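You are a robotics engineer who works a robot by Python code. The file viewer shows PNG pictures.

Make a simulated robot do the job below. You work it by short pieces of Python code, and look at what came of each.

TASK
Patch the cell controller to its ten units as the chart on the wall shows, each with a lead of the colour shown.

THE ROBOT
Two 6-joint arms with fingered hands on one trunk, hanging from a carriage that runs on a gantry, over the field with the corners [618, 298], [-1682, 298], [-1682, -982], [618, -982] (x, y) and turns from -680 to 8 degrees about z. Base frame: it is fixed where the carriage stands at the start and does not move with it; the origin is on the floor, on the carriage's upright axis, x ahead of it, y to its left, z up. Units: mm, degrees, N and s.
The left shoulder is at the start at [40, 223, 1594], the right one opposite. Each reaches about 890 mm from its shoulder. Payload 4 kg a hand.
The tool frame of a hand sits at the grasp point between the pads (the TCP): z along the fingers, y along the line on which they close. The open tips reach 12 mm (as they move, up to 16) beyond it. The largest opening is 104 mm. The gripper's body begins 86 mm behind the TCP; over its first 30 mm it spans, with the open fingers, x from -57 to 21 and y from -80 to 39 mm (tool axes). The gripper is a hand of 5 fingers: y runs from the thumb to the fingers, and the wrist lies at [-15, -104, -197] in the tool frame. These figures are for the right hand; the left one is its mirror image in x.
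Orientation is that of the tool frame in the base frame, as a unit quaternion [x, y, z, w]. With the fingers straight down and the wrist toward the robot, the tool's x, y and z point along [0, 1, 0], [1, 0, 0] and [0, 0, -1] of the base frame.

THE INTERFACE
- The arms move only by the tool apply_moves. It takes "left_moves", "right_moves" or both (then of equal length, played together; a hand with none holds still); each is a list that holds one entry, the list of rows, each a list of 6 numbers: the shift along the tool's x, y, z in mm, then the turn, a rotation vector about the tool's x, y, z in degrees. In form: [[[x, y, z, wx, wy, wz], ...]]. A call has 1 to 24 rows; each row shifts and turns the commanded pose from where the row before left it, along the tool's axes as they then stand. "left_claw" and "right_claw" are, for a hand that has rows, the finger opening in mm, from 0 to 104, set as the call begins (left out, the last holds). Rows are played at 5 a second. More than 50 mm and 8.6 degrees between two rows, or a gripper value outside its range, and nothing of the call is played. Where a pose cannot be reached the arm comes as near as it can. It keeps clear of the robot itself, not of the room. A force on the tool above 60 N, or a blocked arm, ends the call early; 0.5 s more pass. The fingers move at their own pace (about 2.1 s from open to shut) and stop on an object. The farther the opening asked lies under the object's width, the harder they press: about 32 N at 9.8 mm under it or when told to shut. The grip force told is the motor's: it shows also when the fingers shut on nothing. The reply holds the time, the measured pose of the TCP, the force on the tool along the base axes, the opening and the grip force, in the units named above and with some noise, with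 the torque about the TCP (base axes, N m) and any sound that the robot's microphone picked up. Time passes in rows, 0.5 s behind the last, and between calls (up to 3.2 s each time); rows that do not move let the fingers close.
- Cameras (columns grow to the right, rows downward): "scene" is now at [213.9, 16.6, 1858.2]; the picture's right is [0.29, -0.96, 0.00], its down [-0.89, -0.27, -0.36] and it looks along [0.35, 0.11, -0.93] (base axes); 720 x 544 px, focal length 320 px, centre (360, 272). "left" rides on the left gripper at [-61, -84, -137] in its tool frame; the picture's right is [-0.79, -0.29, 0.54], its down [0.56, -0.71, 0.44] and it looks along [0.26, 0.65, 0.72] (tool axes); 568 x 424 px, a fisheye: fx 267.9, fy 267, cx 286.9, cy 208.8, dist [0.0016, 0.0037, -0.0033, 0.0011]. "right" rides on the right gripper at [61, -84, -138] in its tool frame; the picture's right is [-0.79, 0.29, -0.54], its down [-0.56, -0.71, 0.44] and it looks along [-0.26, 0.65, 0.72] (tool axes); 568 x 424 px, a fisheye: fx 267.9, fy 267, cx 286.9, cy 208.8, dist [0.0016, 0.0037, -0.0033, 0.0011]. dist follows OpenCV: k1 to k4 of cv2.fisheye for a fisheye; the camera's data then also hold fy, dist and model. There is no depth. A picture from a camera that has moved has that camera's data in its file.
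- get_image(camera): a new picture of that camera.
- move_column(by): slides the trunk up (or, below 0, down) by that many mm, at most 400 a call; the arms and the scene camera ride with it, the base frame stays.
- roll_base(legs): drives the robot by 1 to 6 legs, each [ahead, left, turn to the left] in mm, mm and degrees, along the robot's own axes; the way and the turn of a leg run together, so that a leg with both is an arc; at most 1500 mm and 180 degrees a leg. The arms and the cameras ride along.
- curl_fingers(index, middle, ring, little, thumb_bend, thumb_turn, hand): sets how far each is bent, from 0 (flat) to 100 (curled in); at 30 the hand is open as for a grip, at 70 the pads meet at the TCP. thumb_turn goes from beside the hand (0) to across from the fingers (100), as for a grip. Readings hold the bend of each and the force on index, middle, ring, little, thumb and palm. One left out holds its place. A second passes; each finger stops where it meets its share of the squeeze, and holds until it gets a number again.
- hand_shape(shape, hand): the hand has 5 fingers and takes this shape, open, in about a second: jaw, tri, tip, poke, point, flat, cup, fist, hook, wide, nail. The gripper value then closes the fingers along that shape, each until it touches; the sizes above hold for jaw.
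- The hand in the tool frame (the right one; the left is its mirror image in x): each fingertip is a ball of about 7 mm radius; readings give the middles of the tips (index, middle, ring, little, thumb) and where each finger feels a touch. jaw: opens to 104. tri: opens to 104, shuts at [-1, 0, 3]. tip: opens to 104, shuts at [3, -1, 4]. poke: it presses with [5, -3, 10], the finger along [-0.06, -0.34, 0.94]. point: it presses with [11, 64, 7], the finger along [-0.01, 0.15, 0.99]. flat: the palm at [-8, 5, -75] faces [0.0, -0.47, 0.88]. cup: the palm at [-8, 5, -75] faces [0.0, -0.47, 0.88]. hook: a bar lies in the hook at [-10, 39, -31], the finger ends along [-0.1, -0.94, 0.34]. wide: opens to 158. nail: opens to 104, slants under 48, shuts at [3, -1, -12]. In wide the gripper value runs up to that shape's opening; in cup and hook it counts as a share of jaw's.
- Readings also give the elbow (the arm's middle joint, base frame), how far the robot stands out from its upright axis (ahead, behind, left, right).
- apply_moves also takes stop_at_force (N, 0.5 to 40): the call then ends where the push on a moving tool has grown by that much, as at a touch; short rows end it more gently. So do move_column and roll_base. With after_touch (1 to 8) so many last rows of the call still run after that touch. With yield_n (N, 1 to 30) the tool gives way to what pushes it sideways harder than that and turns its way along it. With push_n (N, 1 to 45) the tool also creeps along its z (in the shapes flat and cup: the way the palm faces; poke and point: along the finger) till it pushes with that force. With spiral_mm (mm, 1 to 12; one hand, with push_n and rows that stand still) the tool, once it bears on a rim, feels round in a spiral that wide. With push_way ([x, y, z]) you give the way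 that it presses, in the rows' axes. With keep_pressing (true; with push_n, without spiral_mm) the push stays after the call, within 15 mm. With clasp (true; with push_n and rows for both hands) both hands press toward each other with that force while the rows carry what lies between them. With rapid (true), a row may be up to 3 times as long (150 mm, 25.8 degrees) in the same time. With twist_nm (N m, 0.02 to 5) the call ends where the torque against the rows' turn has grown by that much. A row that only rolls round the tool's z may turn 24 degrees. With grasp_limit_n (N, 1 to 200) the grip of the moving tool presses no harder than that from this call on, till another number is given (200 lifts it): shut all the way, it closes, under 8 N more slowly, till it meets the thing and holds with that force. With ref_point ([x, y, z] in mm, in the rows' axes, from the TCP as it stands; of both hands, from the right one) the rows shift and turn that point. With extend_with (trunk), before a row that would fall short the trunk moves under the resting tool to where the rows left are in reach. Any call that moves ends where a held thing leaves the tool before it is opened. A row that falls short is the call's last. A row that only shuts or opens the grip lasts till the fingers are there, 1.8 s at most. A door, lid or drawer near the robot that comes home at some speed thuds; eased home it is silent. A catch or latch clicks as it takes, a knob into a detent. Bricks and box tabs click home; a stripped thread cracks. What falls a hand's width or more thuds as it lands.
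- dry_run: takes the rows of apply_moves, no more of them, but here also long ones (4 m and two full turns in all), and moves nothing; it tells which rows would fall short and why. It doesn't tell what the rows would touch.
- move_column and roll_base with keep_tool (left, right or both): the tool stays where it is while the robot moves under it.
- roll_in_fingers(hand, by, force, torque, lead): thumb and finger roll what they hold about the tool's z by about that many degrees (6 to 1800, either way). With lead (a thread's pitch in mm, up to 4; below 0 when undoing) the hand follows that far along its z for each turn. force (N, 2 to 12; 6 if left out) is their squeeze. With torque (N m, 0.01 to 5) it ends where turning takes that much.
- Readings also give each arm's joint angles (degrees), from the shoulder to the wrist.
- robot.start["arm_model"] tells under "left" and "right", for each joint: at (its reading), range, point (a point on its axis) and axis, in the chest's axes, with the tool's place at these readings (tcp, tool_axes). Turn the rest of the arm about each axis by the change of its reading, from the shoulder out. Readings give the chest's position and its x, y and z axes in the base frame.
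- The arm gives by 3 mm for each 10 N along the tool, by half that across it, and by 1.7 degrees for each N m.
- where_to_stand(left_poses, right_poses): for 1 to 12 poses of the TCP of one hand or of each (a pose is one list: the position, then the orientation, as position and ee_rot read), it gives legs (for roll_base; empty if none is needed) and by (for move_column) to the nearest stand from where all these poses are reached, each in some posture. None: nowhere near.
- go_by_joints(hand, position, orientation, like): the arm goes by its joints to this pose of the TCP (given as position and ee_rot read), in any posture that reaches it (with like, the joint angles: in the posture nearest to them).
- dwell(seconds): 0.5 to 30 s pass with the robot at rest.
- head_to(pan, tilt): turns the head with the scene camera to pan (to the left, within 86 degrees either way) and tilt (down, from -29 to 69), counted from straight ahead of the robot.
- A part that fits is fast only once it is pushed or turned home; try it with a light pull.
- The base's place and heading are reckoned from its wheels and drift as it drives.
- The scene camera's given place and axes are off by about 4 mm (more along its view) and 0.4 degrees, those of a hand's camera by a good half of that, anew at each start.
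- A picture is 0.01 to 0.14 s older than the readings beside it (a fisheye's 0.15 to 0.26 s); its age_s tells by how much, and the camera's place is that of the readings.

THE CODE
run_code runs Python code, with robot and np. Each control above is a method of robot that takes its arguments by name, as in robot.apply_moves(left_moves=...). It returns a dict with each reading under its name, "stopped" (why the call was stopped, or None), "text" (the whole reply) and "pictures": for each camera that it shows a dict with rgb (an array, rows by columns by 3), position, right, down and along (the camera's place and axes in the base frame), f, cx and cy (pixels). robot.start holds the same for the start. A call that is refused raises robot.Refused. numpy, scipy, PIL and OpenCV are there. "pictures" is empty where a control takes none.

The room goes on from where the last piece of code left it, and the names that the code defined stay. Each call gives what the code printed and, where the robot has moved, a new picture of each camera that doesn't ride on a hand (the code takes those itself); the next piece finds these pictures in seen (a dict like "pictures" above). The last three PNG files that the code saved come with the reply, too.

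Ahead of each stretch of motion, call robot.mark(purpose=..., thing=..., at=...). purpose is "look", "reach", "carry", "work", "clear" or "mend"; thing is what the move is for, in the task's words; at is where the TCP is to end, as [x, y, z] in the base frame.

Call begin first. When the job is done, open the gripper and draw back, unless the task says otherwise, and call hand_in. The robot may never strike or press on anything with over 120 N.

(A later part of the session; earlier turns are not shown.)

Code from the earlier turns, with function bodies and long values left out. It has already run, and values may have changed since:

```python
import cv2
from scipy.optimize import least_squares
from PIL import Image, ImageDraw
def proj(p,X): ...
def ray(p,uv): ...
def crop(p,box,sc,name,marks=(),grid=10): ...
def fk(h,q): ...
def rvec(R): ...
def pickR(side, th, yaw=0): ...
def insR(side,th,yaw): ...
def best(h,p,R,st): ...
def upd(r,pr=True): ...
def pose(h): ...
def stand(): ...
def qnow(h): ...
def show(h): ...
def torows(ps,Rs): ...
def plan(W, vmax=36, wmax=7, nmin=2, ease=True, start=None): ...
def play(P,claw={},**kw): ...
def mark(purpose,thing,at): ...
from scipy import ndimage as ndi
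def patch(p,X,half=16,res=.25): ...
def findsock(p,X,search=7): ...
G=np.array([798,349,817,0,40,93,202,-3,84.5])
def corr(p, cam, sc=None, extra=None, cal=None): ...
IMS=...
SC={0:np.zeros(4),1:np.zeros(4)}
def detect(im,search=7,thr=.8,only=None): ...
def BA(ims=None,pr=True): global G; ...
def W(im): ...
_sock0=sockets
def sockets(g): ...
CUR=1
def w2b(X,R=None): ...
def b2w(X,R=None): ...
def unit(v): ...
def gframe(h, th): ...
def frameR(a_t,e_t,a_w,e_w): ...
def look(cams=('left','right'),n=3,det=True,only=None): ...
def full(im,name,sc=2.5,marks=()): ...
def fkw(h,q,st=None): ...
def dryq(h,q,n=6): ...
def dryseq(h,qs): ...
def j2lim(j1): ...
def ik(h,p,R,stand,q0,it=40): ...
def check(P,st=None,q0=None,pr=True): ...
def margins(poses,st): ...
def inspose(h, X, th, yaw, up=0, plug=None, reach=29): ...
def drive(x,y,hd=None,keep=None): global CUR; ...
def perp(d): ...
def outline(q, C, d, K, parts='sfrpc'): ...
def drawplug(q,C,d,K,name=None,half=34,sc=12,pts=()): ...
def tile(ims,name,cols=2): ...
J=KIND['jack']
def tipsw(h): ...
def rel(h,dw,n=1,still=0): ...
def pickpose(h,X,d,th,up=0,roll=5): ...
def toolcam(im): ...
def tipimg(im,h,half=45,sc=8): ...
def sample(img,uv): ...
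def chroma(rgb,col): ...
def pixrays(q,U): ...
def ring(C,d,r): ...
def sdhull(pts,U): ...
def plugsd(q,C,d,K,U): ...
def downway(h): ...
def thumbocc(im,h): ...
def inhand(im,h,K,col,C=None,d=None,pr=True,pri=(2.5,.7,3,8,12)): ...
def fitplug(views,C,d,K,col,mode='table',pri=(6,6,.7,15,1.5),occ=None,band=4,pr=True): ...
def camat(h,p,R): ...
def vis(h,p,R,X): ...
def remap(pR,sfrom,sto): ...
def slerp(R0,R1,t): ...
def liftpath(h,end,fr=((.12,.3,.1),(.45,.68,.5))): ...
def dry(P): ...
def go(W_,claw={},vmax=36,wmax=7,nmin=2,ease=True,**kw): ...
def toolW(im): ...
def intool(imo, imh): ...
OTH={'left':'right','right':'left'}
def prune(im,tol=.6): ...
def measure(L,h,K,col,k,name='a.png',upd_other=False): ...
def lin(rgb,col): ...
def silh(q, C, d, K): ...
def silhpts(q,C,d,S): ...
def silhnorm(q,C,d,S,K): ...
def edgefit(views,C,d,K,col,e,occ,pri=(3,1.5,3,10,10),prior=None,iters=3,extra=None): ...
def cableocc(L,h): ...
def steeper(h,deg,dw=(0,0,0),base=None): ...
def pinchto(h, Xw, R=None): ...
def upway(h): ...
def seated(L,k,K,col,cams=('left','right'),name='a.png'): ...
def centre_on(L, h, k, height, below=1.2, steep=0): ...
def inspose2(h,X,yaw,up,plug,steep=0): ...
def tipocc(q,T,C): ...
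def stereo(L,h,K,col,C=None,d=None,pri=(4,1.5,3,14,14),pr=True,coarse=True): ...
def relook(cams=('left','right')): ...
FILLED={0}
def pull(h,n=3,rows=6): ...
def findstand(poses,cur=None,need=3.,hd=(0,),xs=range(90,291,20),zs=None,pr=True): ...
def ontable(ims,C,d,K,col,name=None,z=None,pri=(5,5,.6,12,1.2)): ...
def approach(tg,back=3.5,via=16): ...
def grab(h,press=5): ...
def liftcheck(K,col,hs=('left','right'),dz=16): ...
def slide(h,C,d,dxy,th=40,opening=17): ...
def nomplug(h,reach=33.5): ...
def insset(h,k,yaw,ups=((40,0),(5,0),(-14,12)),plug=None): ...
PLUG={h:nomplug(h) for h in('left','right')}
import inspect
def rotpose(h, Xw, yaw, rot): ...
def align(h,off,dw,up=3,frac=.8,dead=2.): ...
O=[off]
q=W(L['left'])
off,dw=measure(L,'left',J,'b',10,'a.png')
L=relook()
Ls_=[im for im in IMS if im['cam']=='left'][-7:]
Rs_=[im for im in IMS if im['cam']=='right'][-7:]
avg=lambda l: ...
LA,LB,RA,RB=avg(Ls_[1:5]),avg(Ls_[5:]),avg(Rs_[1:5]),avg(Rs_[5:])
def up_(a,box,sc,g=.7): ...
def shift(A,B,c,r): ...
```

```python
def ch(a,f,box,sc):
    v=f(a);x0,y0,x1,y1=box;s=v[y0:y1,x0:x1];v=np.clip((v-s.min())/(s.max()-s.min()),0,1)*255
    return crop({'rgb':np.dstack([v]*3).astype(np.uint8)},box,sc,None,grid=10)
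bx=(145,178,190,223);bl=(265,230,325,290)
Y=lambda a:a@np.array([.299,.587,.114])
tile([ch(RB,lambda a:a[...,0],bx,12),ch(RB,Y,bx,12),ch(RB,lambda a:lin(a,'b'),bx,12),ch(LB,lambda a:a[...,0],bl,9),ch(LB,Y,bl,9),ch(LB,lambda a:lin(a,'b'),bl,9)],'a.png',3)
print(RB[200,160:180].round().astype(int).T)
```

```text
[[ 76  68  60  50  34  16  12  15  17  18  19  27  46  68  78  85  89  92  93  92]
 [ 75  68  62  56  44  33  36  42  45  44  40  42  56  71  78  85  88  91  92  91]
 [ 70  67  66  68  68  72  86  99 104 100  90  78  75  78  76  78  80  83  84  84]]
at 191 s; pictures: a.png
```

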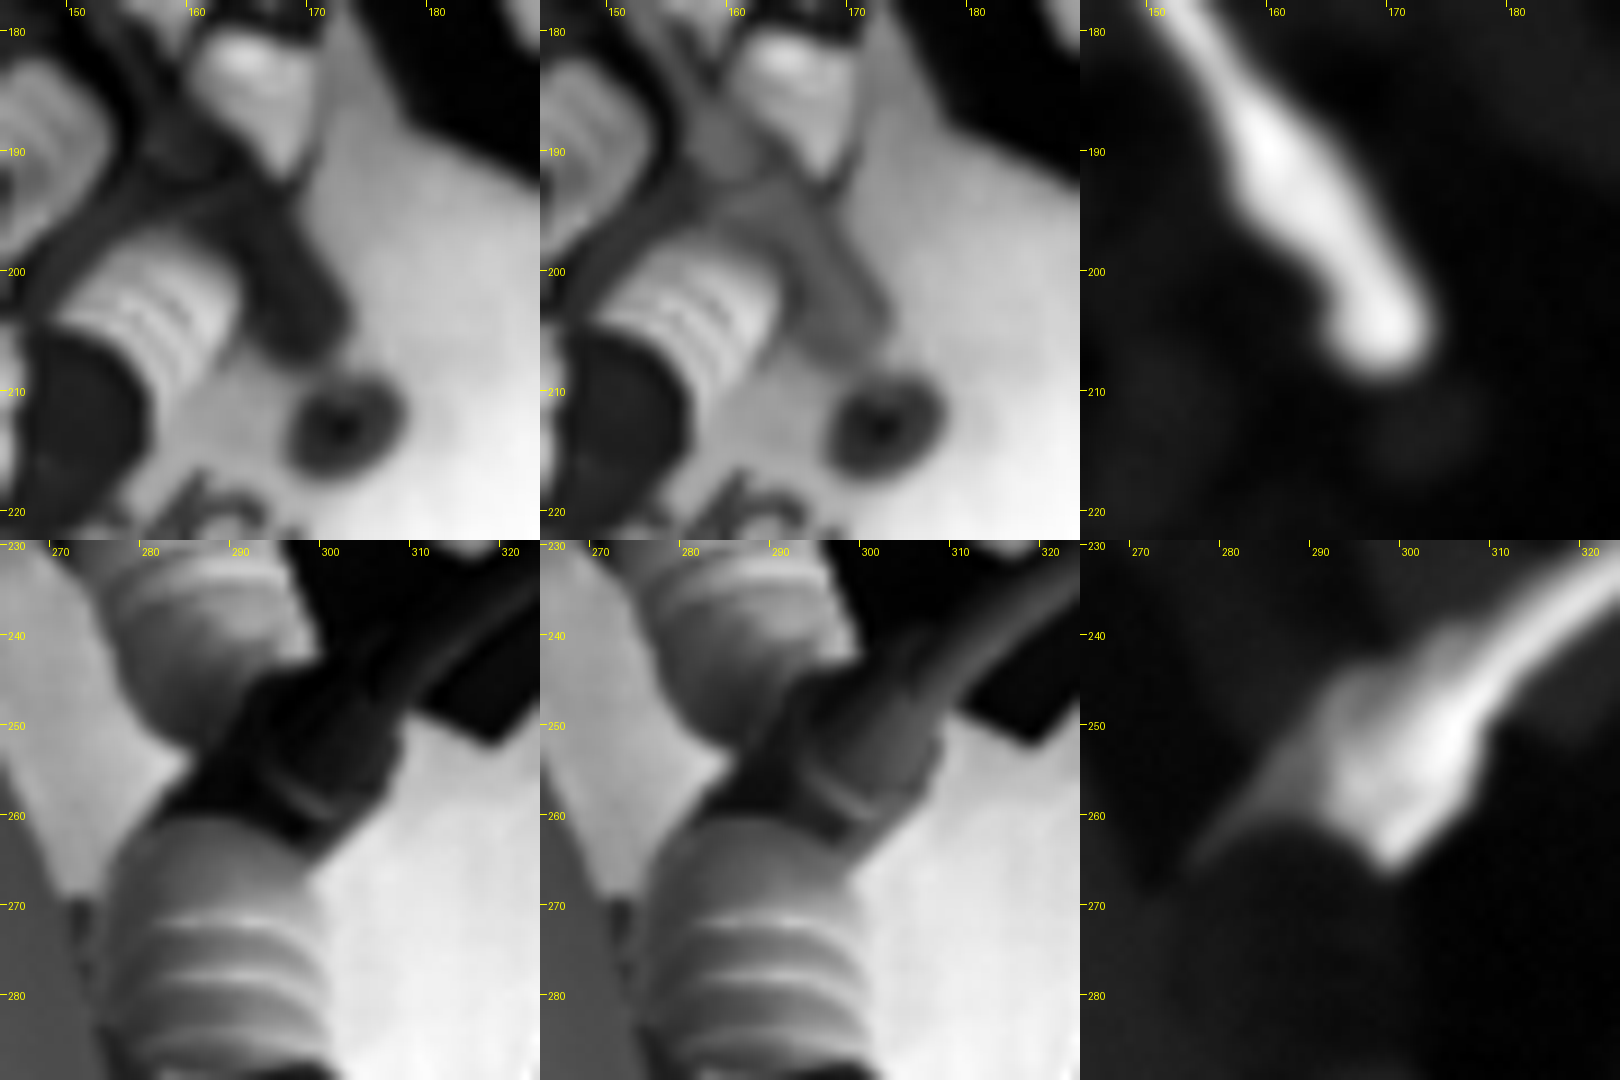

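```python
def shiftcam(q,t):
    o=dict(q);o['position']=q['position']+t;return o
def edges2(q,C,d,K,col,oc,win=1.6):
    S=silh(q,C,d,K);U,N=silhnorm(q,C,d,S,K);sd,k=plugsd(q,C,d,K,U)
    ok=(sd>-.5)&(k>1.2)
    if oc is not None: ok&=~oc(U)
    h=K['L']/2
    pin=sdhull(proj(q,np.r_[ring(C+h*d,d,K['rp']),ring(C+(h+K['Lp'])*d,d,K['rp'])]),U)
    A=q['rgb'].astype(np.float32);ts=np.arange(-4,4.01,.25);E=[];Wt=[]
    for i in range(len(S)):
        o=0;wt=0
        if ok[i]:
            tg=np.array([-N[i][1],N[i][0]])
            pr=np.mean([sample(A,U[i]+ts[:,None]*N[i]+s*tg) for s in(-.5,0,.5)],0)
            gr=ndi.gaussian_filter1d(np.gradient(pr,.25,axis=0),1.2,axis=0)
            lc=lin(pr[None],col)[0]
            if col=='w': g=np.linalg.norm(gr,axis=1)/1.7
            else:
                c={'b':0,'g':0,'r':1,'y':2}[col]
                gl=-ndi.gaussian_filter1d(np.gradient(lc,.25),1.2)
                g=np.linalg.norm(gr,axis=1)/1.7*np.clip(gl/(.35*gl.max()+1e-6),0,1) if gl.max()>2 else gl*0
            j=np.argmax(g*np.exp(-.5*(ts/win)**2))
            while 0<j<len(ts)-1 and (g[j+1]>g[j] or g[j-1]>g[j]): j+=1 if g[j+1]>g[j] else -1
            if 1<j<len(ts)-2 and g[j]>2.5 and abs(ts[j])<2*win:
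                o=ts[j]+.25*.5*(g[j-1]-g[j+1])/(g[j-1]-2*g[j]+g[j+1]-1e-9);wt=min(1,g[j]/16)
                if S[i][0]<-h-.1: wt*=.5
                if pin[i]<.5 and S[i][3]==1: wt*=.4
        E.append(U[i]+o*N[i]);Wt.append(wt)
    Wt=np.array(Wt);m=Wt>0
    return S[m],np.array(E)[m],N[m],Wt[m]
def fit2(views,C,d,K,col,e,occ,reg,pri=(4,2,4,10,10),iters=4,extra=None):
    # reg: sd (mm) of each camera's place in the frame of the fit
    C0=np.array(C,float);d0=unit(d);u=unit(e-np.dot(e,d0)*d0);w=np.cross(d0,u);Bm=np.c_[d0,u,w];n=len(views)
    par=lambda x:(C0+Bm@x[:3],unit(d0+np.radians(x[3])*u+np.radians(x[4])*w))
    x=np.zeros(5+4*n);P=np.r_[pri,np.concatenate([[r,r,r,.25] for r in reg])]
    cam=lambda x,i:shiftcam(views[i],x[5+4*i:8+4*i])
    for it in range(iters):
        Cc,dc=par(x);D=[edges2(cam(x,i),Cc,dc,K,col,occ[i],(2.,1.5,1.1,1.,1.,1.)[it]) for i in range(n)]
        def f(x):
            Cc,dc=par(x);r=[x/P]
            for i,(S,E,N,Wt) in enumerate(D):
                if not len(S): continue
                q=cam(x,i);a=(((proj(q,silhpts(q,Cc,dc,S)[0])-E)*N).sum(1)+x[8+4*i])/.3;r.append(Wt*a/(1+(a/1.5)**2)**.35)
            if extra: r.append(extra(Cc,dc))
            return np.concatenate(r)
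        sol=least_squares(f,x,x_scale=P.clip(.1,3),diff_step=None,jac=lambda x:np.stack([(f(x+1e-2*v)-f(x-1e-2*v))/2e-2 for v in np.eye(len(x))],1),max_nfev=12);x=sol.x
    Cv=np.linalg.inv(sol.jac.T@sol.jac)[:5,:5];Lt=15+K['Lp'];A=np.c_[Bm,np.radians(Lt)*u,np.radians(Lt)*w]
    return dict(C=par(x)[0],d=par(x)[1],E=[dd[1] for dd in D],sd=np.sqrt(np.diag(A@Cv@A.T)),rms=np.sqrt(np.mean(sol.fun**2)),cams=[cam(x,i) for i in range(n)],nu=x[5:].reshape(n,4))
def regsd(im,k):
    X=sockets(G)
    return .12 if k in im['obs'] else (.35 if len(im['obs'])>=2 else .6)
def meas2(L,h,K,col,k,name='a.png',coarse=False,keep=True,more=()):
    p,R=toolW(L[h]);Lt=15+K['Lp'];C,d=PLUG[h][0]-Lt*PLUG[h][1],PLUG[h][1];o=OTH[h]
    T=L[h]['tips'][h][[0,4]];c,a,e=gframe(h,46)
    vo=intool(L[o],L[h]);oc=[thumbocc(L[h],h),tipocc(vo,T,C)]
    if coarse and col!='w': C,d=fitplug([toolcam(L[h]),vo],C,d,K,col,mode=e,pri=(4,1.5,3,14,14),occ=oc,pr=False)
    F=fit2([W(L[h]),W(L[o])],p+R@C,R@d,K,col,R@e,oc,[regsd(L[h],k),regsd(L[o],k)])
    Xs=sockets(G)[k];tip=F['C']+Lt*F['d'];Ct=R.T@(F['C']-F['nu'][0,:3]-p);dt=R.T@F['d']
    if keep: PLUG[h]=(Ct+Lt*dt,dt)
    n=np.cross(a,e);n=n if n[2]>0 else -n;m=T.mean(0);oo=m-Ct;oo-=np.dot(oo,dt)*dt
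    print('tip-socket',tip-Xs,'sd',F['sd'],'lean',np.degrees(F['d'][:2]),'| along %.1f below %.1f tilt n %.1f e %.1f'%(np.dot(Ct-m,dt),-oo@n,np.degrees(np.arcsin(dt@n)),np.degrees(np.arcsin(dt@e))),'rms %.2f'%F['rms'],[len(x) for x in F['E']],'nu',F['nu'].ravel())
    if name:
        q=F['cams'][1]
        tile([drawplug(F['cams'][0],F['C'],F['d'],K,half=30,sc=12,pts=F['E'][0]),drawplug(q,F['C'],F['d'],K,half=30,sc=12,pts=list(F['E'][1])+[proj(q,Xs)])],name)
    return tip-Xs,F['d']
import time;t0=time.time()
for l,r_ in zip(Ls_,Rs_):
    sv=SC[CUR];meas2({'left':l,'right':r_},'left',J,'b',10,'a.png',keep=False)
print(time.time()-t0)
```

```text
tip-socket [ 2.35 -4.96 10.16] sd [0.59 0.46 0.44] lean [3.88 4.55] | along 3.6 below 2.1 tilt n -5.4 e 6.6 rms 0.51 [21, 15] nu [ 0.09  0.09  0.08 -0.17 -0.01 -0.01 -0.01 -0.06]
tip-socket [ 4.66 -0.52  3.24] sd [0.54 0.64 0.55] lean [ 4.28 -0.74] | along 3.9 below 3.5 tilt n -5.1 e 6.1 rms 0.41 [21, 17] nu [ 0.01  0.09  0.04 -0.1   0.   -0.   -0.    0.15]
tip-socket [ 4.59 -0.55  3.26] sd [0.55 0.63 0.56] lean [ 4.06 -0.78] | along 3.9 below 3.5 tilt n -5.2 e 5.9 rms 0.39 [21, 17] nu [ 0.03  0.09  0.05 -0.07  0.   -0.   -0.    0.15]
tip-socket [ 4.62 -0.53  3.26] sd [0.55 0.64 0.56] lean [ 4.12 -0.81] | along 3.9 below 3.5 tilt n -5.1 e 5.9 rms 0.41 [20, 17] nu [ 0.07  0.1   0.08 -0.1   0.   -0.   -0.    0.14]
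tip-socket [ 4.56 -0.54  3.31] sd [0.54 0.63 0.55] lean [ 4.02 -0.8 ] | along 3.8 below 3.5 tilt n -5.2 e 5.9 rms 0.39 [21, 17] nu [ 0.06  0.09  0.05 -0.06  0.   -0.   -0.    0.14]
tip-socket [ 3.19 -0.15  1.06] sd [0.53 0.62 0.65] lean [3.83 0.86] | along 6.1 below 4.3 tilt n -6.9 e 6.3 rms 0.46 [22, 15] nu [ 0.39  0.1   0.29 -0.07 -0.02 -0.   -0.01 -0.14]
tip-socket [ 3.11 -0.14  1.07] sd [0.53 0.62 0.65] lean [3.55 0.83] | along 6.1 below 4.3 tilt n -7.0 e 6.0 rms 0.47 [22, 15] nu [ 0.48  0.12  0.34 -0.08 -0.02 -0.01 -0.01 -0.13]
4.829001426696777
at 191 s; pictures: a.png
```

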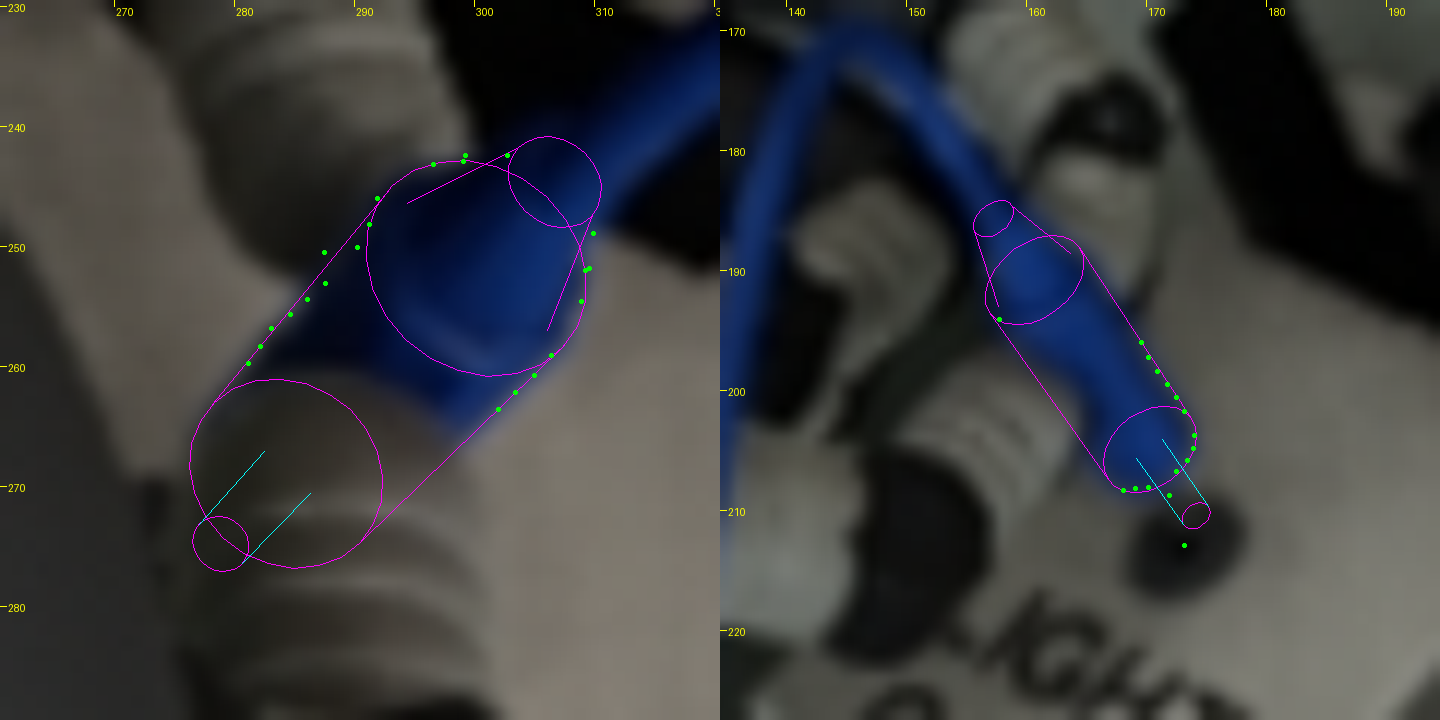

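```python
print(len(IMS), G)
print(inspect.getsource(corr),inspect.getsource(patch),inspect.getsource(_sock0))
X=sockets(G)
LAB=[np.array([X[k][0]+dx,X[k][1]+dy]) for k in range(10,20) for dx,dy in((-29,17),(-29,-17))]+[np.array([X[k][0]-24,X[k][1]]) for k in range(10)]+[np.array([X[0][0]+19,y]) for y in range(320,-20,-36)]
LSZ=[(15,15)]*20+[(11,12)]*10+[(7,16)]*10
def opatch(q,c,hx,hy,z,res=.4):
    xs=np.arange(hx,-hx-1e-6,-res)+c[0];ys=np.arange(hy,-hy-1e-6,-res)+c[1];A,B=np.meshgrid(xs,ys,indexing='ij')
    uv=proj(q,np.stack([A,B,np.full_like(A,z)],-1)).astype(np.float32);H,Wd=q['rgb'].shape[:2]
    if uv[...,0].min()<2 or uv[...,1].min()<2 or uv[...,0].max()>Wd-3 or uv[...,1].max()>H-3: return None
    if q.get('model') and np.hypot(uv[...,0]-287,uv[...,1]-209).max()>300: return None
    return cv2.remap(q['rgb'],uv[...,0],uv[...,1],cv2.INTER_CUBIC).astype(np.float32)
def nrm(a):
    g=np.log(a.mean(2)+12);g=g-ndi.gaussian_filter(g,12,mode='reflect');return (g/(g.std()+1e-6)).astype(np.float32)
def match(big,T,res=.4):
    m=cv2.matchTemplate(big,T,cv2.TM_CCOEFF_NORMED);i,j=np.unravel_index(m.argmax(),m.shape)
    if min(i,j)==0 or i==m.shape[0]-1 or j==m.shape[1]-1: return None,0
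    di=.5*(m[i-1,j]-m[i+1,j])/(m[i-1,j]-2*m[i,j]+m[i+1,j]);dj=.5*(m[i,j-1]-m[i,j+1])/(m[i,j-1]-2*m[i,j]+m[i,j+1])
    return -np.array([i+di-(m.shape[0]-1)/2,j+dj-(m.shape[1]-1)/2])*res,m[i,j]
def cands(li,z):
    c=LAB[li];X=sockets(G);out=[];seen_=[]
    for im in IMS:
        if im['cam']=='scene' or len(im['obs'])<2: continue
        q=W(im);v=q['position']-np.r_[c,z];D=np.linalg.norm(v)
        if D>420 or v[2]/D<.5 or -v@q['along']<0: continue
        if any(np.linalg.norm(q['position']-s)<2.5 for s in seen_): continue
        ds=sorted(np.linalg.norm(X[k][:2]-c) for k in im['obs'])
        if ds[0]>95: continue
        a=opatch(q,c,*LSZ[li],z)
        if a is None: continue
        m=a.mean(2)
        if np.percentile(m,75)<55 or np.percentile(m,90)-np.percentile(m,8)<22: continue
        seen_.append(q['position']);out.append((im,nrm(a),(v[2]/D)/D**2,v/D))
    return out
def mktemplates(z,ids=None):
    for li in (ids if ids is not None else range(len(LAB))):
        cs=cands(li,z)
        if len(cs)<2: continue
        A=np.array([ndi.gaussian_filter(c[1],2).ravel() for c in cs]);A/=np.linalg.norm(A,axis=1)[:,None];S=A@A.T
        dv=np.array([[np.linalg.norm(a[3]-b[3])>.12 for b in cs] for a in cs])
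        sc=((S>.85)*dv).sum(1)+S.mean(1);j=sc.argmax();m=S[j]>.85
        if sc[j]<1: continue
        w=np.array([c[2] for c in cs])*m;TPL[li]=np.tensordot(w/w.sum(),np.array([c[1] for c in cs]),1).astype(np.float32);TN[li]=(int(m.sum()),round(float(S[j][m].mean()),3))
TPL={};TN={}
for z in (818.5,819,819.5,820,820.5):
    TPL={};TN={};mktemplates(z,range(0,30,2));print(z,len(TPL),np.mean([v[1] for v in TN.values()]),sum(v[0] for v in TN.values()))
```

```text
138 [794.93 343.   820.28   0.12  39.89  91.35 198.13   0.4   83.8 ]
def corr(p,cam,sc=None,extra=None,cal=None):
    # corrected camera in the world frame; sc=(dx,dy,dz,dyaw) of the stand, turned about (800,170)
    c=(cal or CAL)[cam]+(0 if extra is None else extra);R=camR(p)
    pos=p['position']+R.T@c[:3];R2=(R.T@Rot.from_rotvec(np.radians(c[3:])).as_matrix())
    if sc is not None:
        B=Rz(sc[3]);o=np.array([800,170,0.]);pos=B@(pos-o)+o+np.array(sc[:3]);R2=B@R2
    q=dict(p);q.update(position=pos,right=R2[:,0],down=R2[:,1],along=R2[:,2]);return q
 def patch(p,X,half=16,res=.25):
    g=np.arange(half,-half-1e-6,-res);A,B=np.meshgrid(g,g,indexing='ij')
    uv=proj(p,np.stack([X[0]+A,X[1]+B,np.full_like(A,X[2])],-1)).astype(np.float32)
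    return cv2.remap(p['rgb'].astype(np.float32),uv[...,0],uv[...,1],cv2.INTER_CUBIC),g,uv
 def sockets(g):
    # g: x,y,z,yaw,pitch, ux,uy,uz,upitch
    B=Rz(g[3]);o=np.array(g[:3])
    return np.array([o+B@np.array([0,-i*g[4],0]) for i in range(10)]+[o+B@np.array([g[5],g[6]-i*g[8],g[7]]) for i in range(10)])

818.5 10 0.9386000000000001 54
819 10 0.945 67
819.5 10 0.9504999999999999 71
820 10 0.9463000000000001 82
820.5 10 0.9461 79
at 191 s; pictures: none, as the robot has not moved
```

```python
ZT=820.;TPL={};TN={};mktemplates(ZT);print(TN)
def labdetect(im,search=3.2,thr=.83):
    q=W(im);im['lab']={}
    for li,T in TPL.items():
        c=LAB[li];v=q['position']-np.r_[c,ZT];D=np.linalg.norm(v)
        if v[2]/D<.42 or -v@q['along']<0 or D/q['f']>1.55: continue
        a=opatch(q,c,LSZ[li][0]+search,LSZ[li][1]+search,ZT)
        if a is None: continue
        Tb=ndi.gaussian_filter(T,max(.3,(max(0,(D/q['f'])**2-.7**2))**.5*1.6))
        s,m=match(nrm(a),Tb)
        if s is not None and m>thr: im['lab'][li]=proj(q,np.r_[c+s,ZT])
def local(ims=None,pr=True):
    # only this stand's offset and each picture's own offset; calibration and sockets stay fixed
    ims=ims or [im for im in IMS if im['st']==CUR and (im['obs'] or im.get('lab'))][-24:];X=sockets(G)
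    D=[]
    for im in ims:
        ks=list(im['obs']);ls=list(im.get('lab',{}))
        P=np.array([X[k] for k in ks]+[np.r_[LAB[l],ZT] for l in ls]).reshape(-1,3);U=np.array([im['obs'][k] for k in ks]+[im['lab'][l] for l in ls]).reshape(-1,2)
        dist=np.linalg.norm(P-im['p']['position'],axis=1);s=np.r_[[.2]*len(ks),np.hypot(.2,.3*im['p']['f']/dist[len(ks):])]
        D.append((im,P,U,s[:,None]))
    se=np.array([.5,.5,.5,.1,.1,.1])
    def res(D_,sc,e):
        im,P,U,s=D_
        if not len(P): return e/se
        a=((proj(corr(im['p'],im['cam'],sc,e),P)-U)/s).ravel();return np.r_[a/(1+(a/2)**2)**.35,e/se]
    sc=SC[CUR].copy();E=[im.get('e',np.zeros(6)).copy() for im in ims];n=len(ims);ss=np.array([8,8,.1,.5])
    for it in range(8):
        H=np.zeros((4+6*n,)*2);b=np.zeros(4+6*n);H[:4,:4]+=np.diag(1/ss**2);b[:4]+=sc/ss**2
        for i,D_ in enumerate(D):
            x=np.r_[sc,E[i]];f=lambda x:res(D_,x[:4],x[4:]);r=f(x);Jm=np.stack([(f(x+1e-3*v)-r)/1e-3 for v in np.eye(10)],1)
            ix=np.r_[0:4,4+6*i:10+6*i];H[np.ix_(ix,ix)]+=Jm.T@Jm;b[ix]+=Jm.T@r
        dx=-np.linalg.solve(H,b);sc+=dx[:4]
        for i in range(n):E[i]+=dx[4+6*i:10+6*i]
        if np.abs(dx).max()<.01:break
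    SC[CUR]=sc
    for D_,e in zip(D,E): D_[0]['e']=e;D_[0]['rms']=np.sqrt(np.mean(res(D_,sc,e)[:-6]**2)) if len(D_[1]) else 0
def relook(cams=('left','right')):
    L=look(cams,det=False);free=[k for k in range(20) if k not in FILLED]
    for im in L.values(): detect(im,5,.8,free);prune(im)
    local()
    for im in L.values():
        if im['cam']!='scene': labdetect(im)
    local()
    print([(len(im['obs']),len(im.get('lab',{})),round(float(im.get('rms',0)),2),np.round(im.get('e',np.zeros(6))[:3],2).tolist()) for im in L.values()]);return L
def regsd(im,k):
    if k in im['obs']: return .12
    X=sockets(G);ds=[np.linalg.norm(X[j][:2]-X[k][:2]) for j in im['obs']]+[np.linalg.norm(LAB[l]-X[k][:2]) for l in im.get('lab',{})]
    return .6 if len(ds)<2 else (.25 if min(ds)<100 else .4)
def tipocc3(q,T,C,d):
    Ps=np.array([t+o*s for t,o in zip(T,(np.array([0,15,-5.]),np.array([0,-15,-5.]))) for s in(0,.33,.66,1,1.4)]);rad=np.tile([7.3,7.8,8.2,8.5,9],2)
    def oc(U):
        Rr=np.array([ray(q,u) for u in U]);Rr/=np.linalg.norm(Rr,axis=1)[:,None];w=C-q['position'];b=Rr@d
        s=(Rr@w-b*(w@d))/(1-b*b+1e-9)
        V=Ps-q['position'];t=Rr@V.T;dd=np.sqrt(np.maximum((V**2).sum(1)-t**2,0));mg=np.linalg.norm(w)/q['f']
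        ent=t-np.sqrt(np.maximum(rad**2-dd**2,0))
        return ((dd<rad+1.0*mg)&(ent<s[:,None]+1)).any(1)
    return oc
tipocc_old=tipocc
src=inspect.getsource(meas2).replace('tipocc(vo,T,C)','tipocc3(vo,T,C,d)');exec(src)
for im in Ls_+Rs_: labdetect(im)
local()
for l,r_ in zip(Ls_,Rs_):
    print(list(l['lab']),list(r_['lab']),l['e'],r_['e'],l['rms'],r_['rms'])
    meas2({'left':l,'right':r_},'left',J,'b',10,'a.png',keep=False)
o=np.zeros((5*84,8*90),np.uint8)
for li,T in TPL.items():
    a=np.clip(T*50+128,0,255);o[(li//8)*84:(li//8)*84+a.shape[0],(li%8)*90:(li%8)*90+a.shape[1]]=a
Image.fromarray(o).resize((1080,630)).save('b.png')
```

```text
{0: (5, 0.949), 1: (8, 0.947), 2: (16, 0.94), 3: (12, 0.955), 4: (15, 0.916), 5: (7, 0.928), 6: (10, 0.941), 7: (10, 0.965), 8: (9, 0.981), 9: (7, 0.962), 10: (5, 0.919), 11: (4, 0.907), 20: (9, 0.916), 21: (8, 0.956), 22: (7, 0.945), 23: (4, 0.982), 24: (3, 0.98), 25: (4, 0.975), 26: (3, 0.976), 27: (2, 0.973), 31: (5, 0.969), 32: (5, 0.975), 33: (5, 0.969), 34: (2, 0.941), 36: (3, 0.91)}
[2, 4, 5, 6] [1, 2, 3, 4, 8, 9, 20, 21, 31, 32, 33] [-0.64  0.29 -0.23 -0.07 -0.01  0.07] [-0.15  0.13  0.22 -0.02  0.01  0.01] 0.30111303277925566 0.3899927802014282
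tip-socket [ 1.55 -4.61  9.67] sd [0.35 0.34 0.36] lean [0.47 5.49] | along 4.0 below 3.1 tilt n -7.8 e 3.9 rms 0.60 [23, 30] nu [ 0.08  0.05  0.05 -0.04 -0.02 -0.01 -0.01 -0.24]
[2, 4, 5, 6] [1, 2, 3, 4, 8, 9, 20, 21, 31, 32, 33] [-0.19  0.24  0.07 -0.   -0.04  0.01] [-0.13 -0.16  0.26  0.03  0.01  0.01] 0.39302839146635266 0.3811424418793908
tip-socket [ 4.32 -0.14  3.16] sd [0.36 0.37 0.35] lean [ 3.48 -0.15] | along 3.9 below 3.7 tilt n -6.0 e 5.7 rms 0.58 [23, 31] nu [ 0.16  0.04  0.11 -0.12 -0.03 -0.01 -0.03  0.18]
[2, 4, 5, 6] [1, 2, 3, 4, 8, 9, 20, 21, 31, 32, 33] [-0.18  0.25  0.09 -0.   -0.05  0.01] [-0.08 -0.18  0.2   0.03  0.01  0.  ] 0.35834374367373667 0.3925887365193216
tip-socket [ 4.16 -0.07  3.29] sd [0.35 0.37 0.35] lean [ 3.25 -0.02] | along 3.8 below 3.7 tilt n -6.2 e 5.5 rms 0.57 [23, 31] nu [ 0.16  0.05  0.11 -0.14 -0.03 -0.01 -0.03  0.24]
[2, 4, 5, 6] [1, 2, 3, 4, 8, 9, 20, 21, 31, 32, 33] [-0.16  0.26  0.1  -0.   -0.05  0.01] [-0.09 -0.18  0.2   0.04  0.01  0.01] 0.33322689137026595 0.3790775425612435
tip-socket [ 4.31 -0.11  3.22] sd [0.36 0.37 0.35] lean [ 3.47 -0.06] | along 3.8 below 3.7 tilt n -6.1 e 5.7 rms 0.56 [23, 31] nu [ 0.16  0.05  0.11 -0.14 -0.03 -0.01 -0.03  0.18]
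[2, 4, 5, 6] [1, 2, 3, 4, 8, 9, 20, 21, 31, 32, 33] [-0.18  0.25  0.08 -0.   -0.05  0.01] [-0.1  -0.18  0.2   0.04  0.01  0.01] 0.3664241716842085 0.3722974774609102
tip-socket [ 4.26 -0.03  3.27] sd [0.35 0.36 0.35] lean [3.4  0.03] | along 3.8 below 3.7 tilt n -6.2 e 5.7 rms 0.57 [23, 31] nu [ 0.16  0.04  0.11 -0.14 -0.03 -0.01 -0.03  0.2 ]
[2, 4, 5, 6] [1, 2, 3, 4, 8, 9, 20, 21, 31, 32, 33] [ 0.29 -0.33  0.33  0.07 -0.   -0.02] [-0.02 -0.07  0.22  0.02  0.03  0.  ] 0.32206172459650356 0.47202723027149657
tip-socket [2.7  0.12 0.87] sd [0.35 0.37 0.36] lean [3.08 1.41] | along 6.1 below 4.4 tilt n -7.7 e 5.8 rms 0.62 [22, 33] nu [ 0.21  0.06  0.14 -0.14 -0.05 -0.01 -0.03 -0.07]
[2, 4, 5, 6] [1, 2, 3, 4, 8, 9, 20, 21, 31, 32, 33] [ 0.28 -0.33  0.32  0.08 -0.   -0.02] [-0.02 -0.07  0.22  0.02  0.03  0.  ] 0.31211155007985336 0.47165103342840936
tip-socket [2.73 0.13 0.86] sd [0.34 0.37 0.35] lean [3.1  1.41] | along 6.1 below 4.4 tilt n -7.7 e 5.8 rms 0.62 [22, 33] nu [ 0.2   0.06  0.14 -0.15 -0.05 -0.01 -0.03 -0.07]
at 191 s; pictures: a.png, b.png
```

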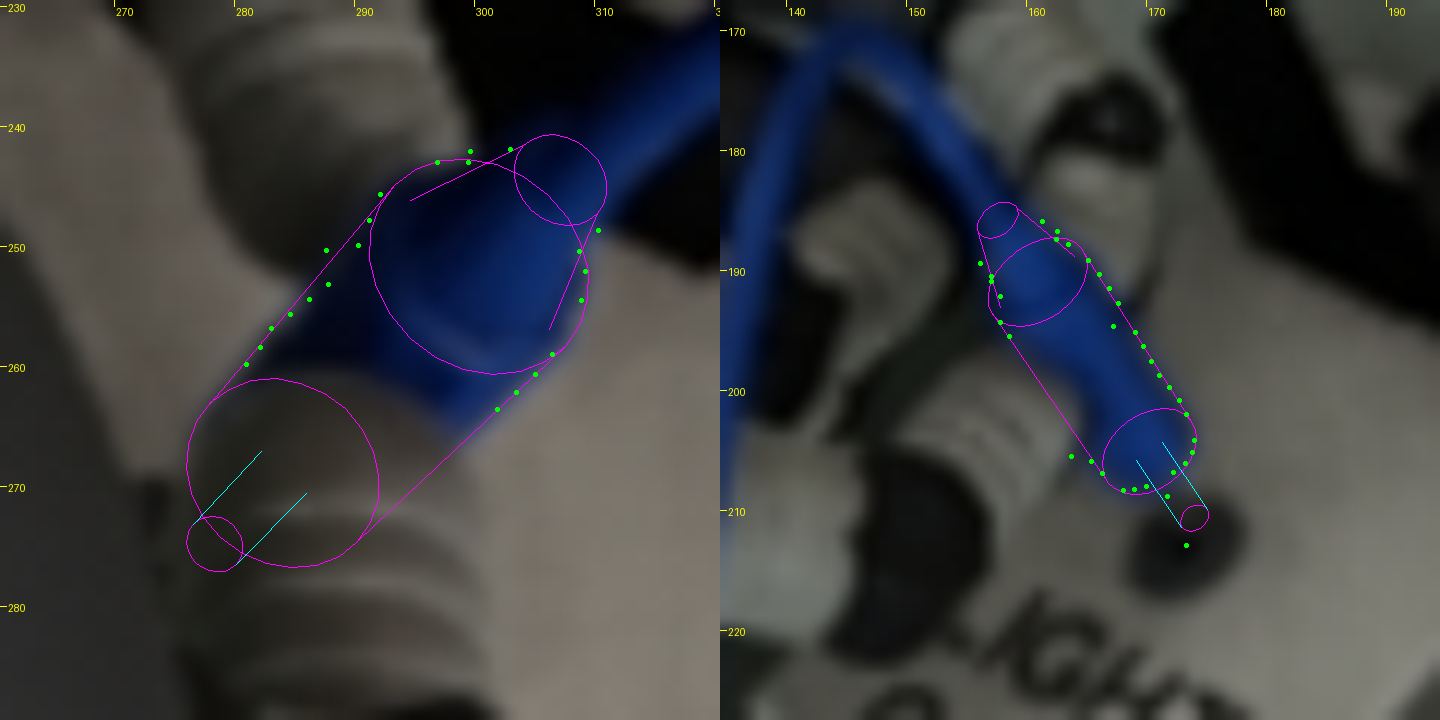

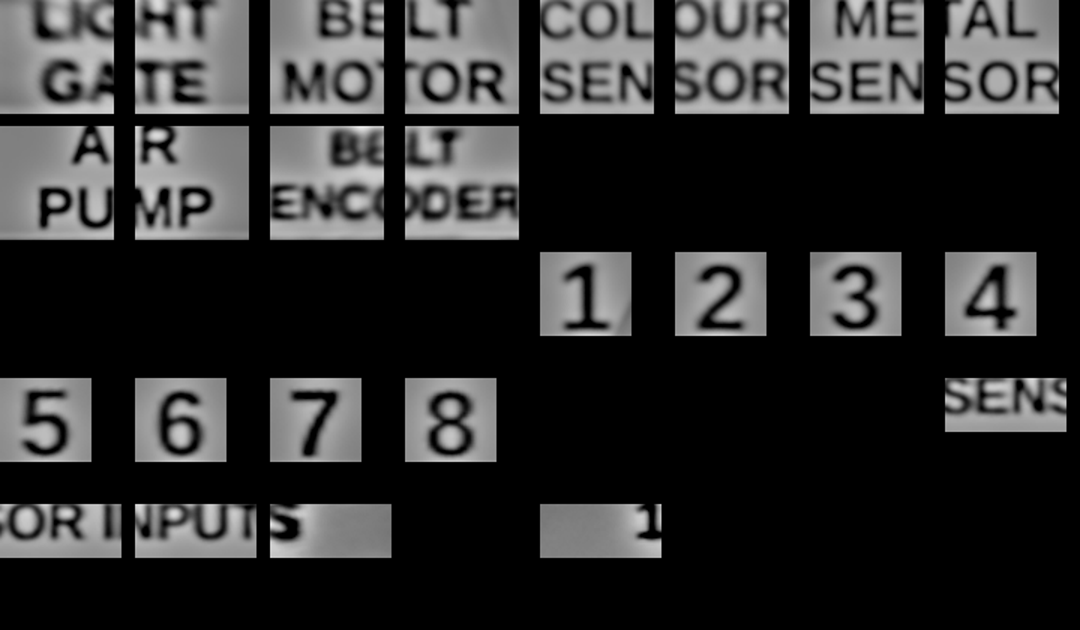

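```python
def shift(A,B,c,r):
    U=np.stack(np.meshgrid(np.arange(-r,r+1),np.arange(-r,r+1)),-1).reshape(-1,2).astype(float);U=U[np.hypot(*U.T)<=r]+c
    a=sample(A,U).ravel();x=np.zeros(2)
    def f(x):
        b=sample(B,U+x).ravel();M=np.c_[a,np.ones(len(a))];return b-M@np.linalg.lstsq(M,b,rcond=None)[0]
    for i in range(15):
        Jm=np.stack([(f(x+.25*v)-f(x-.25*v))/.5 for v in np.eye(2)],1);x=x-np.clip(np.linalg.lstsq(Jm,f(x),rcond=None)[0],-.5,.5)
    return x
for nm,c,r in(('front',(170,203),6),('rear',(161,189),6),('thumb',(155,207),8),('index',(162,176),7),('socket',(173,214),5),('post',(180,188),6)):print('R',nm,shift(RA[...,0].copy(),RB[...,0].copy(),np.array(c),r))
for nm,c,r in(('rear',(299,254),8),('thumb',(290,274),9),('post',(317,250),6)):print('L',nm,shift(LA[...,0].copy(),LB[...,0].copy(),np.array(c),r))
pa,Ra=toolW(Ls_[2]);pb,Rb=toolW(Ls_[-1]);print(pa,pb,np.degrees(rvec(Rb@Ra.T)))
for nm,t in(('front',PLUG['left'][0]-14*PLUG['left'][1]),('thumb',Ls_[2]['tips']['left'][4])):
    print(nm,(pb+Rb@t)-(pa+Ra@t),proj(W(Rs_[-1]),pb+Rb@t)-proj(W(Rs_[2]),pa+Ra@t))
q=W(Rs_[-1]);Xs=sockets(G)[10];print([proj(q,Xs+v)-proj(q,Xs) for v in np.eye(3)],q['position'],W(Ls_[-1])['position'])
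```

```text
R front [-0.67  1.2 ]
R rear [-0.24  1.89]
R thumb [-0.52  1.56]
R index [0.   1.21]
R socket [-0.18 -0.18]
R post [-0.04 -0.19]
L rear [-0.35  0.12]
L thumb [-1.03 -0.07]
L post [ 0.04 -2.57]
[890.7  538.48 845.48] [887.94 537.92 845.42] [-0.06 -0.27  0.15]
front [-2.71 -0.57 -0.07] [-1.11  1.44]
thumb [-2.8  -0.59 -0.13] [-1.22  1.6 ]
[array([ 0.47, -0.53]), array([-0.48, -0.27]), array([-0.27, -0.45])] [ 788.41  300.56 1081.39] [799.46 563.21 992.59]
at 191 s; pictures: none, as the robot has not moved
```

```python
HIST={'left':[],'right':[]}
def meas(L,h,K,col,k,name='a.png',coarse=False,new=False):
    if new: HIST[h]=[]
    off,dw=meas2(L,h,K,col,k,name,coarse);HIST[h].append(PLUG[h])
    t=np.mean([a for a,b in HIST[h][-4:]],0);d=unit(np.mean([b for a,b in HIST[h][-4:]],0));p,R=toolW(L[h]);PLUG[h]=(t,d)
    o=p+R@t-sockets(G)[k]
    if len(HIST[h])>1: print('  averaged',o,'lean',np.degrees((R@d)[:2]),'| blend',(o+off)/2)
    return ((o+off)/2 if len(HIST[h])>1 else off),R@d
for i in(0,2,6): meas({'left':Ls_[i],'right':Rs_[i]},'left',J,'b',10,None)
r=upd(robot.apply_moves(left_moves=[rel('left',(-2.0,0,0),1,1)]));show('left')
L=relook();off,dw=meas(L,'left',J,'b',10)
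```

```text
tip-socket [ 1.55 -4.61  9.67] sd [0.35 0.34 0.36] lean [0.47 5.49] | along 4.0 below 3.1 tilt n -7.8 e 3.9 rms 0.60 [23, 30] nu [ 0.08  0.05  0.05 -0.04 -0.02 -0.01 -0.01 -0.24]
tip-socket [ 4.11 -0.07  3.31] sd [0.35 0.36 0.35] lean [ 3.22 -0.01] | along 3.7 below 3.7 tilt n -6.2 e 5.5 rms 0.57 [23, 31] nu [ 0.16  0.03  0.11 -0.13 -0.04 -0.01 -0.03  0.25]
  averaged [3.53 0.07 3.56] lean [2.18 0.32] | blend [ 3.82 -0.    3.43]
tip-socket [2.7  0.12 0.92] sd [0.34 0.37 0.35] lean [3.05 1.39] | along 6.1 below 4.4 tilt n -7.7 e 5.8 rms 0.63 [22, 33] nu [ 0.23  0.05  0.16 -0.15 -0.06 -0.01 -0.03 -0.06]
  averaged [ 1.4  -0.32  2.58] lean [2.65 0.64] | blend [ 2.05 -0.1   1.75]
t 191.8 stopped None left joints allow a turn about the tool's z of: [10.0, -50.0]
left p [884.2, 537.6, 844.3] F [0.2, -0.5, -0.3] w 5.4 gf 5.6 ff [4.7, 0.0, 0.0, 0.0, 4.7, 0.0] q [ 35.1  -1.6  45.1  31.7 -33.9  31. ]
[(1, 4, 0.59, [0.61, -1.1, 0.67]), (3, 11, 0.52, [0.16, -0.09, 0.02])]
tip-socket [ 1.   -0.12  1.5 ] sd [0.33 0.34 0.38] lean [2.77 1.22] | along 5.5 below 5.0 tilt n -7.8 e 5.5 rms 0.78 [24, 34] nu [ 0.29  0.06  0.19 -0.07 -0.07 -0.02 -0.04 -0.14]
  averaged [-0.59 -0.21  2.21] lean [2.64 0.73] | blend [ 0.21 -0.17  1.86]
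at 192 s; pictures: scene, a.png
```

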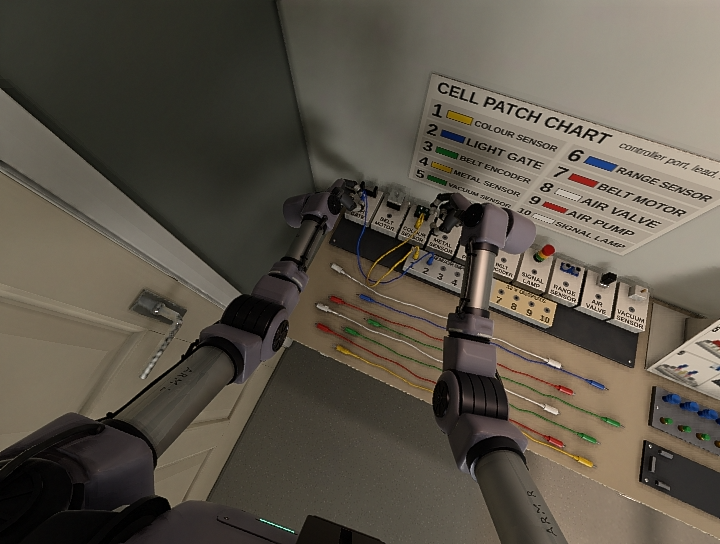

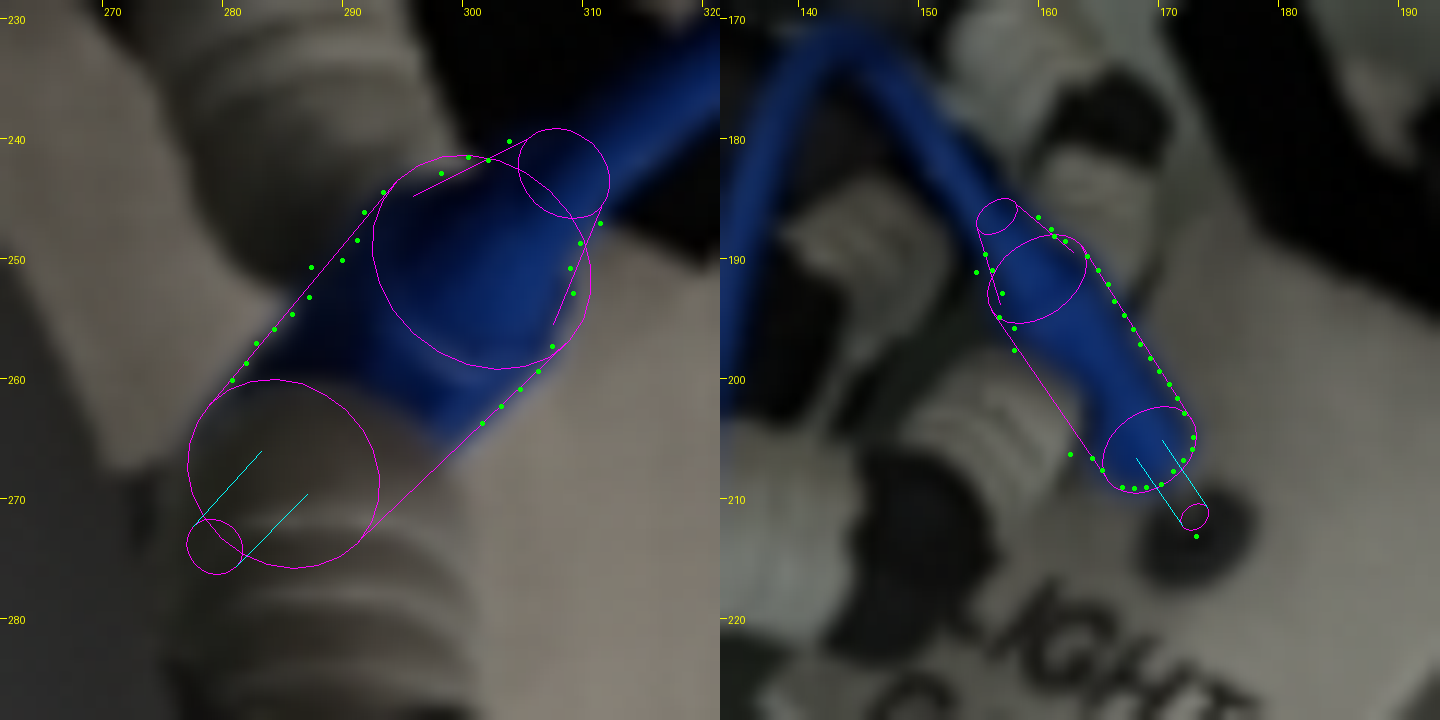

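```python
z0=pose('left')[0][2]
r=upd(robot.apply_moves(left_moves=[rel('left',(0,0,-9),7)],stop_at_force=5))
show('left');print('went',z0-pose('left')[0][2])
L=relook();off,dw=meas2(L,'left',J,'b',10,keep=False)
```

```text
t 193.7 stopped None left joints allow a turn about the tool's z of: [10.0, -40.0]
left p [885.0, 537.2, 836.2] F [-0.5, -0.6, 2.3] w 5.4 gf 12.1 ff [8.1, 0.0, 0.0, 0.0, 8.7, 0.0] q [ 36.1  -1.5  41.9  33.8 -32.1  28.7]
went 8.099999999999909
[(1, 4, 0.52, [-0.1, -0.38, -0.08]), (2, 11, 0.31, [-0.02, 0.13, 0.02])]
tip-socket [ 0.02 -0.61 -5.42] sd [0.43 0.47 0.49] lean [3.22 1.38] | along 3.7 below 3.6 tilt n -7.7 e 6.0 rms 0.57 [21, 33] nu [ 0.19  0.13  0.17 -0.29 -0.08 -0.05 -0.07 -0.13]
at 194 s; pictures: scene, a.png
```

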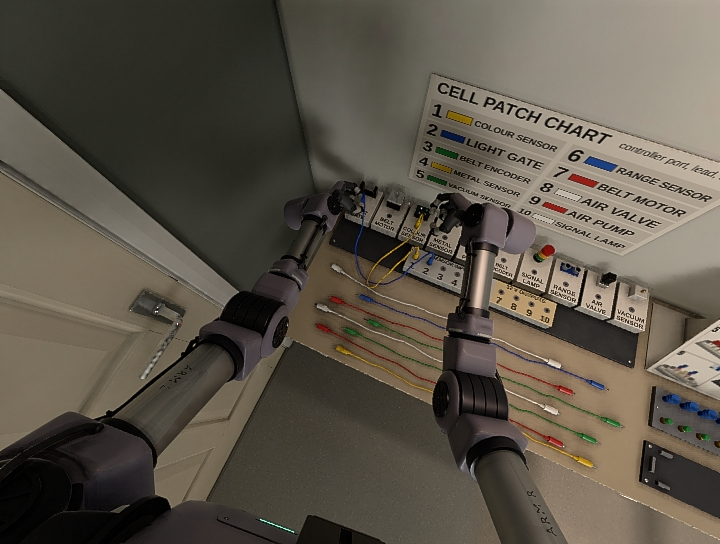

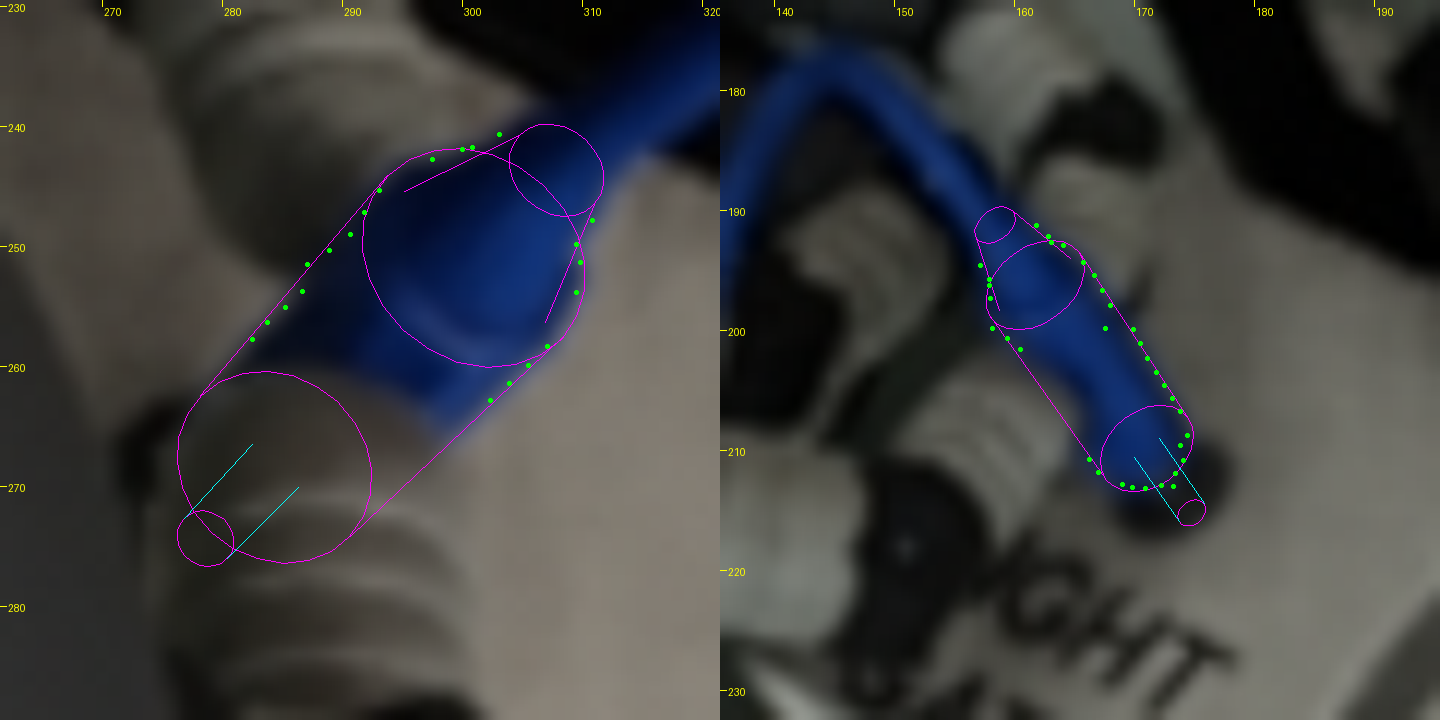

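```python
mark('work','blue plug into the light gate',pose('left')[0]+[0,0,-9])
r=go({'left':[steeper('left',10,(0.8,0.5,-1.5))]},wmax=4,ease=False,claw={'left':0},grasp_limit_n=20)
show('left')
z0=pose('left')[0][2]
r=upd(robot.apply_moves(left_moves=[rel('left',(0,0,-9.5),7)],stop_at_force=18))
show('left');print('went',z0-pose('left')[0][2])
L=relook()
def seat2(L,k,K,col,cams=('left','right'),name='a.png',hold=None):
    Xs=sockets(G)[k];vs=[W(L[c]) for c in cams];C0=Xs+[0,0,16.];d0=np.array([0,0,-1.]);oc=[]
    for c,v in zip(cams,vs):
        if hold is None: oc.append(thumbocc(L[c],c) if c!='scene' else None)
        elif c==hold: oc.append(thumbocc(L[c],c))
        else:
            p,R=toolW(L[hold]);oc.append(tipocc3(intool(L[c],L[hold]),L[hold]['tips'][hold][[0,4]],R.T@(C0-p),R.T@d0))
    F=fit2(vs,C0,d0,K,col,np.array([1.,0,0]),oc,[regsd(L[c],k) for c in cams],pri=(3,.4,.4,2,2))
    print('front face - socket',F['C']+15*F['d']-Xs,'sd z %.2f'%F['sd'][2],'lean',np.degrees(F['d'][:2]),'rms %.2f'%F['rms'],[len(e) for e in F['E']])
    I=[drawplug(v,F['C'],F['d'],K,half=30,sc=11,pts=e) for v,e in zip(F['cams'],F['E'])]
    if name: tile(I,name)
    return I
seat2(L,10,J,'b',hold='left');
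```

```text
chk left rows 3 err 0.0 margin 6.3 dq 7 minq6 32 [ 37.05  -4.31  40.77  14.78 -33.37  38.45]
t 194.9 stopped None left joints allow a turn about the tool's z of: [20.0, -40.0]
left p [885.0, 538.3, 834.5] F [-0.7, -1.7, 3.3] w 3.4 gf 19.6 ff [16.2, 0.1, 0.1, 0.0, 19.6, 0.0] q [ 36.8  -4.3  41.7  14.7 -34.2  38.5]
t 196.8 stopped None left joints allow a turn about the tool's z of: [20.0, -30.0] | heard: snap
left p [886.4, 539.2, 827.0] F [-3.2, -2.4, 8.7] w 4.5 gf 19.1 ff [17.3, 0.0, 0.0, 0.0, 22.4, 0.1] q [ 38.   -4.1  38.2  16.  -31.8  37.2]
went 7.5
[(2, 3, 0.55, [-0.48, 0.54, -0.09]), (2, 11, 0.28, [-0.08, -0.16, 0.02])]
front face - socket [ 0.07  0.1  -2.04] sd z 0.46 lean [1.41 0.9 ] rms 0.76 [20, 33]
at 197 s; pictures: scene, a.png
```

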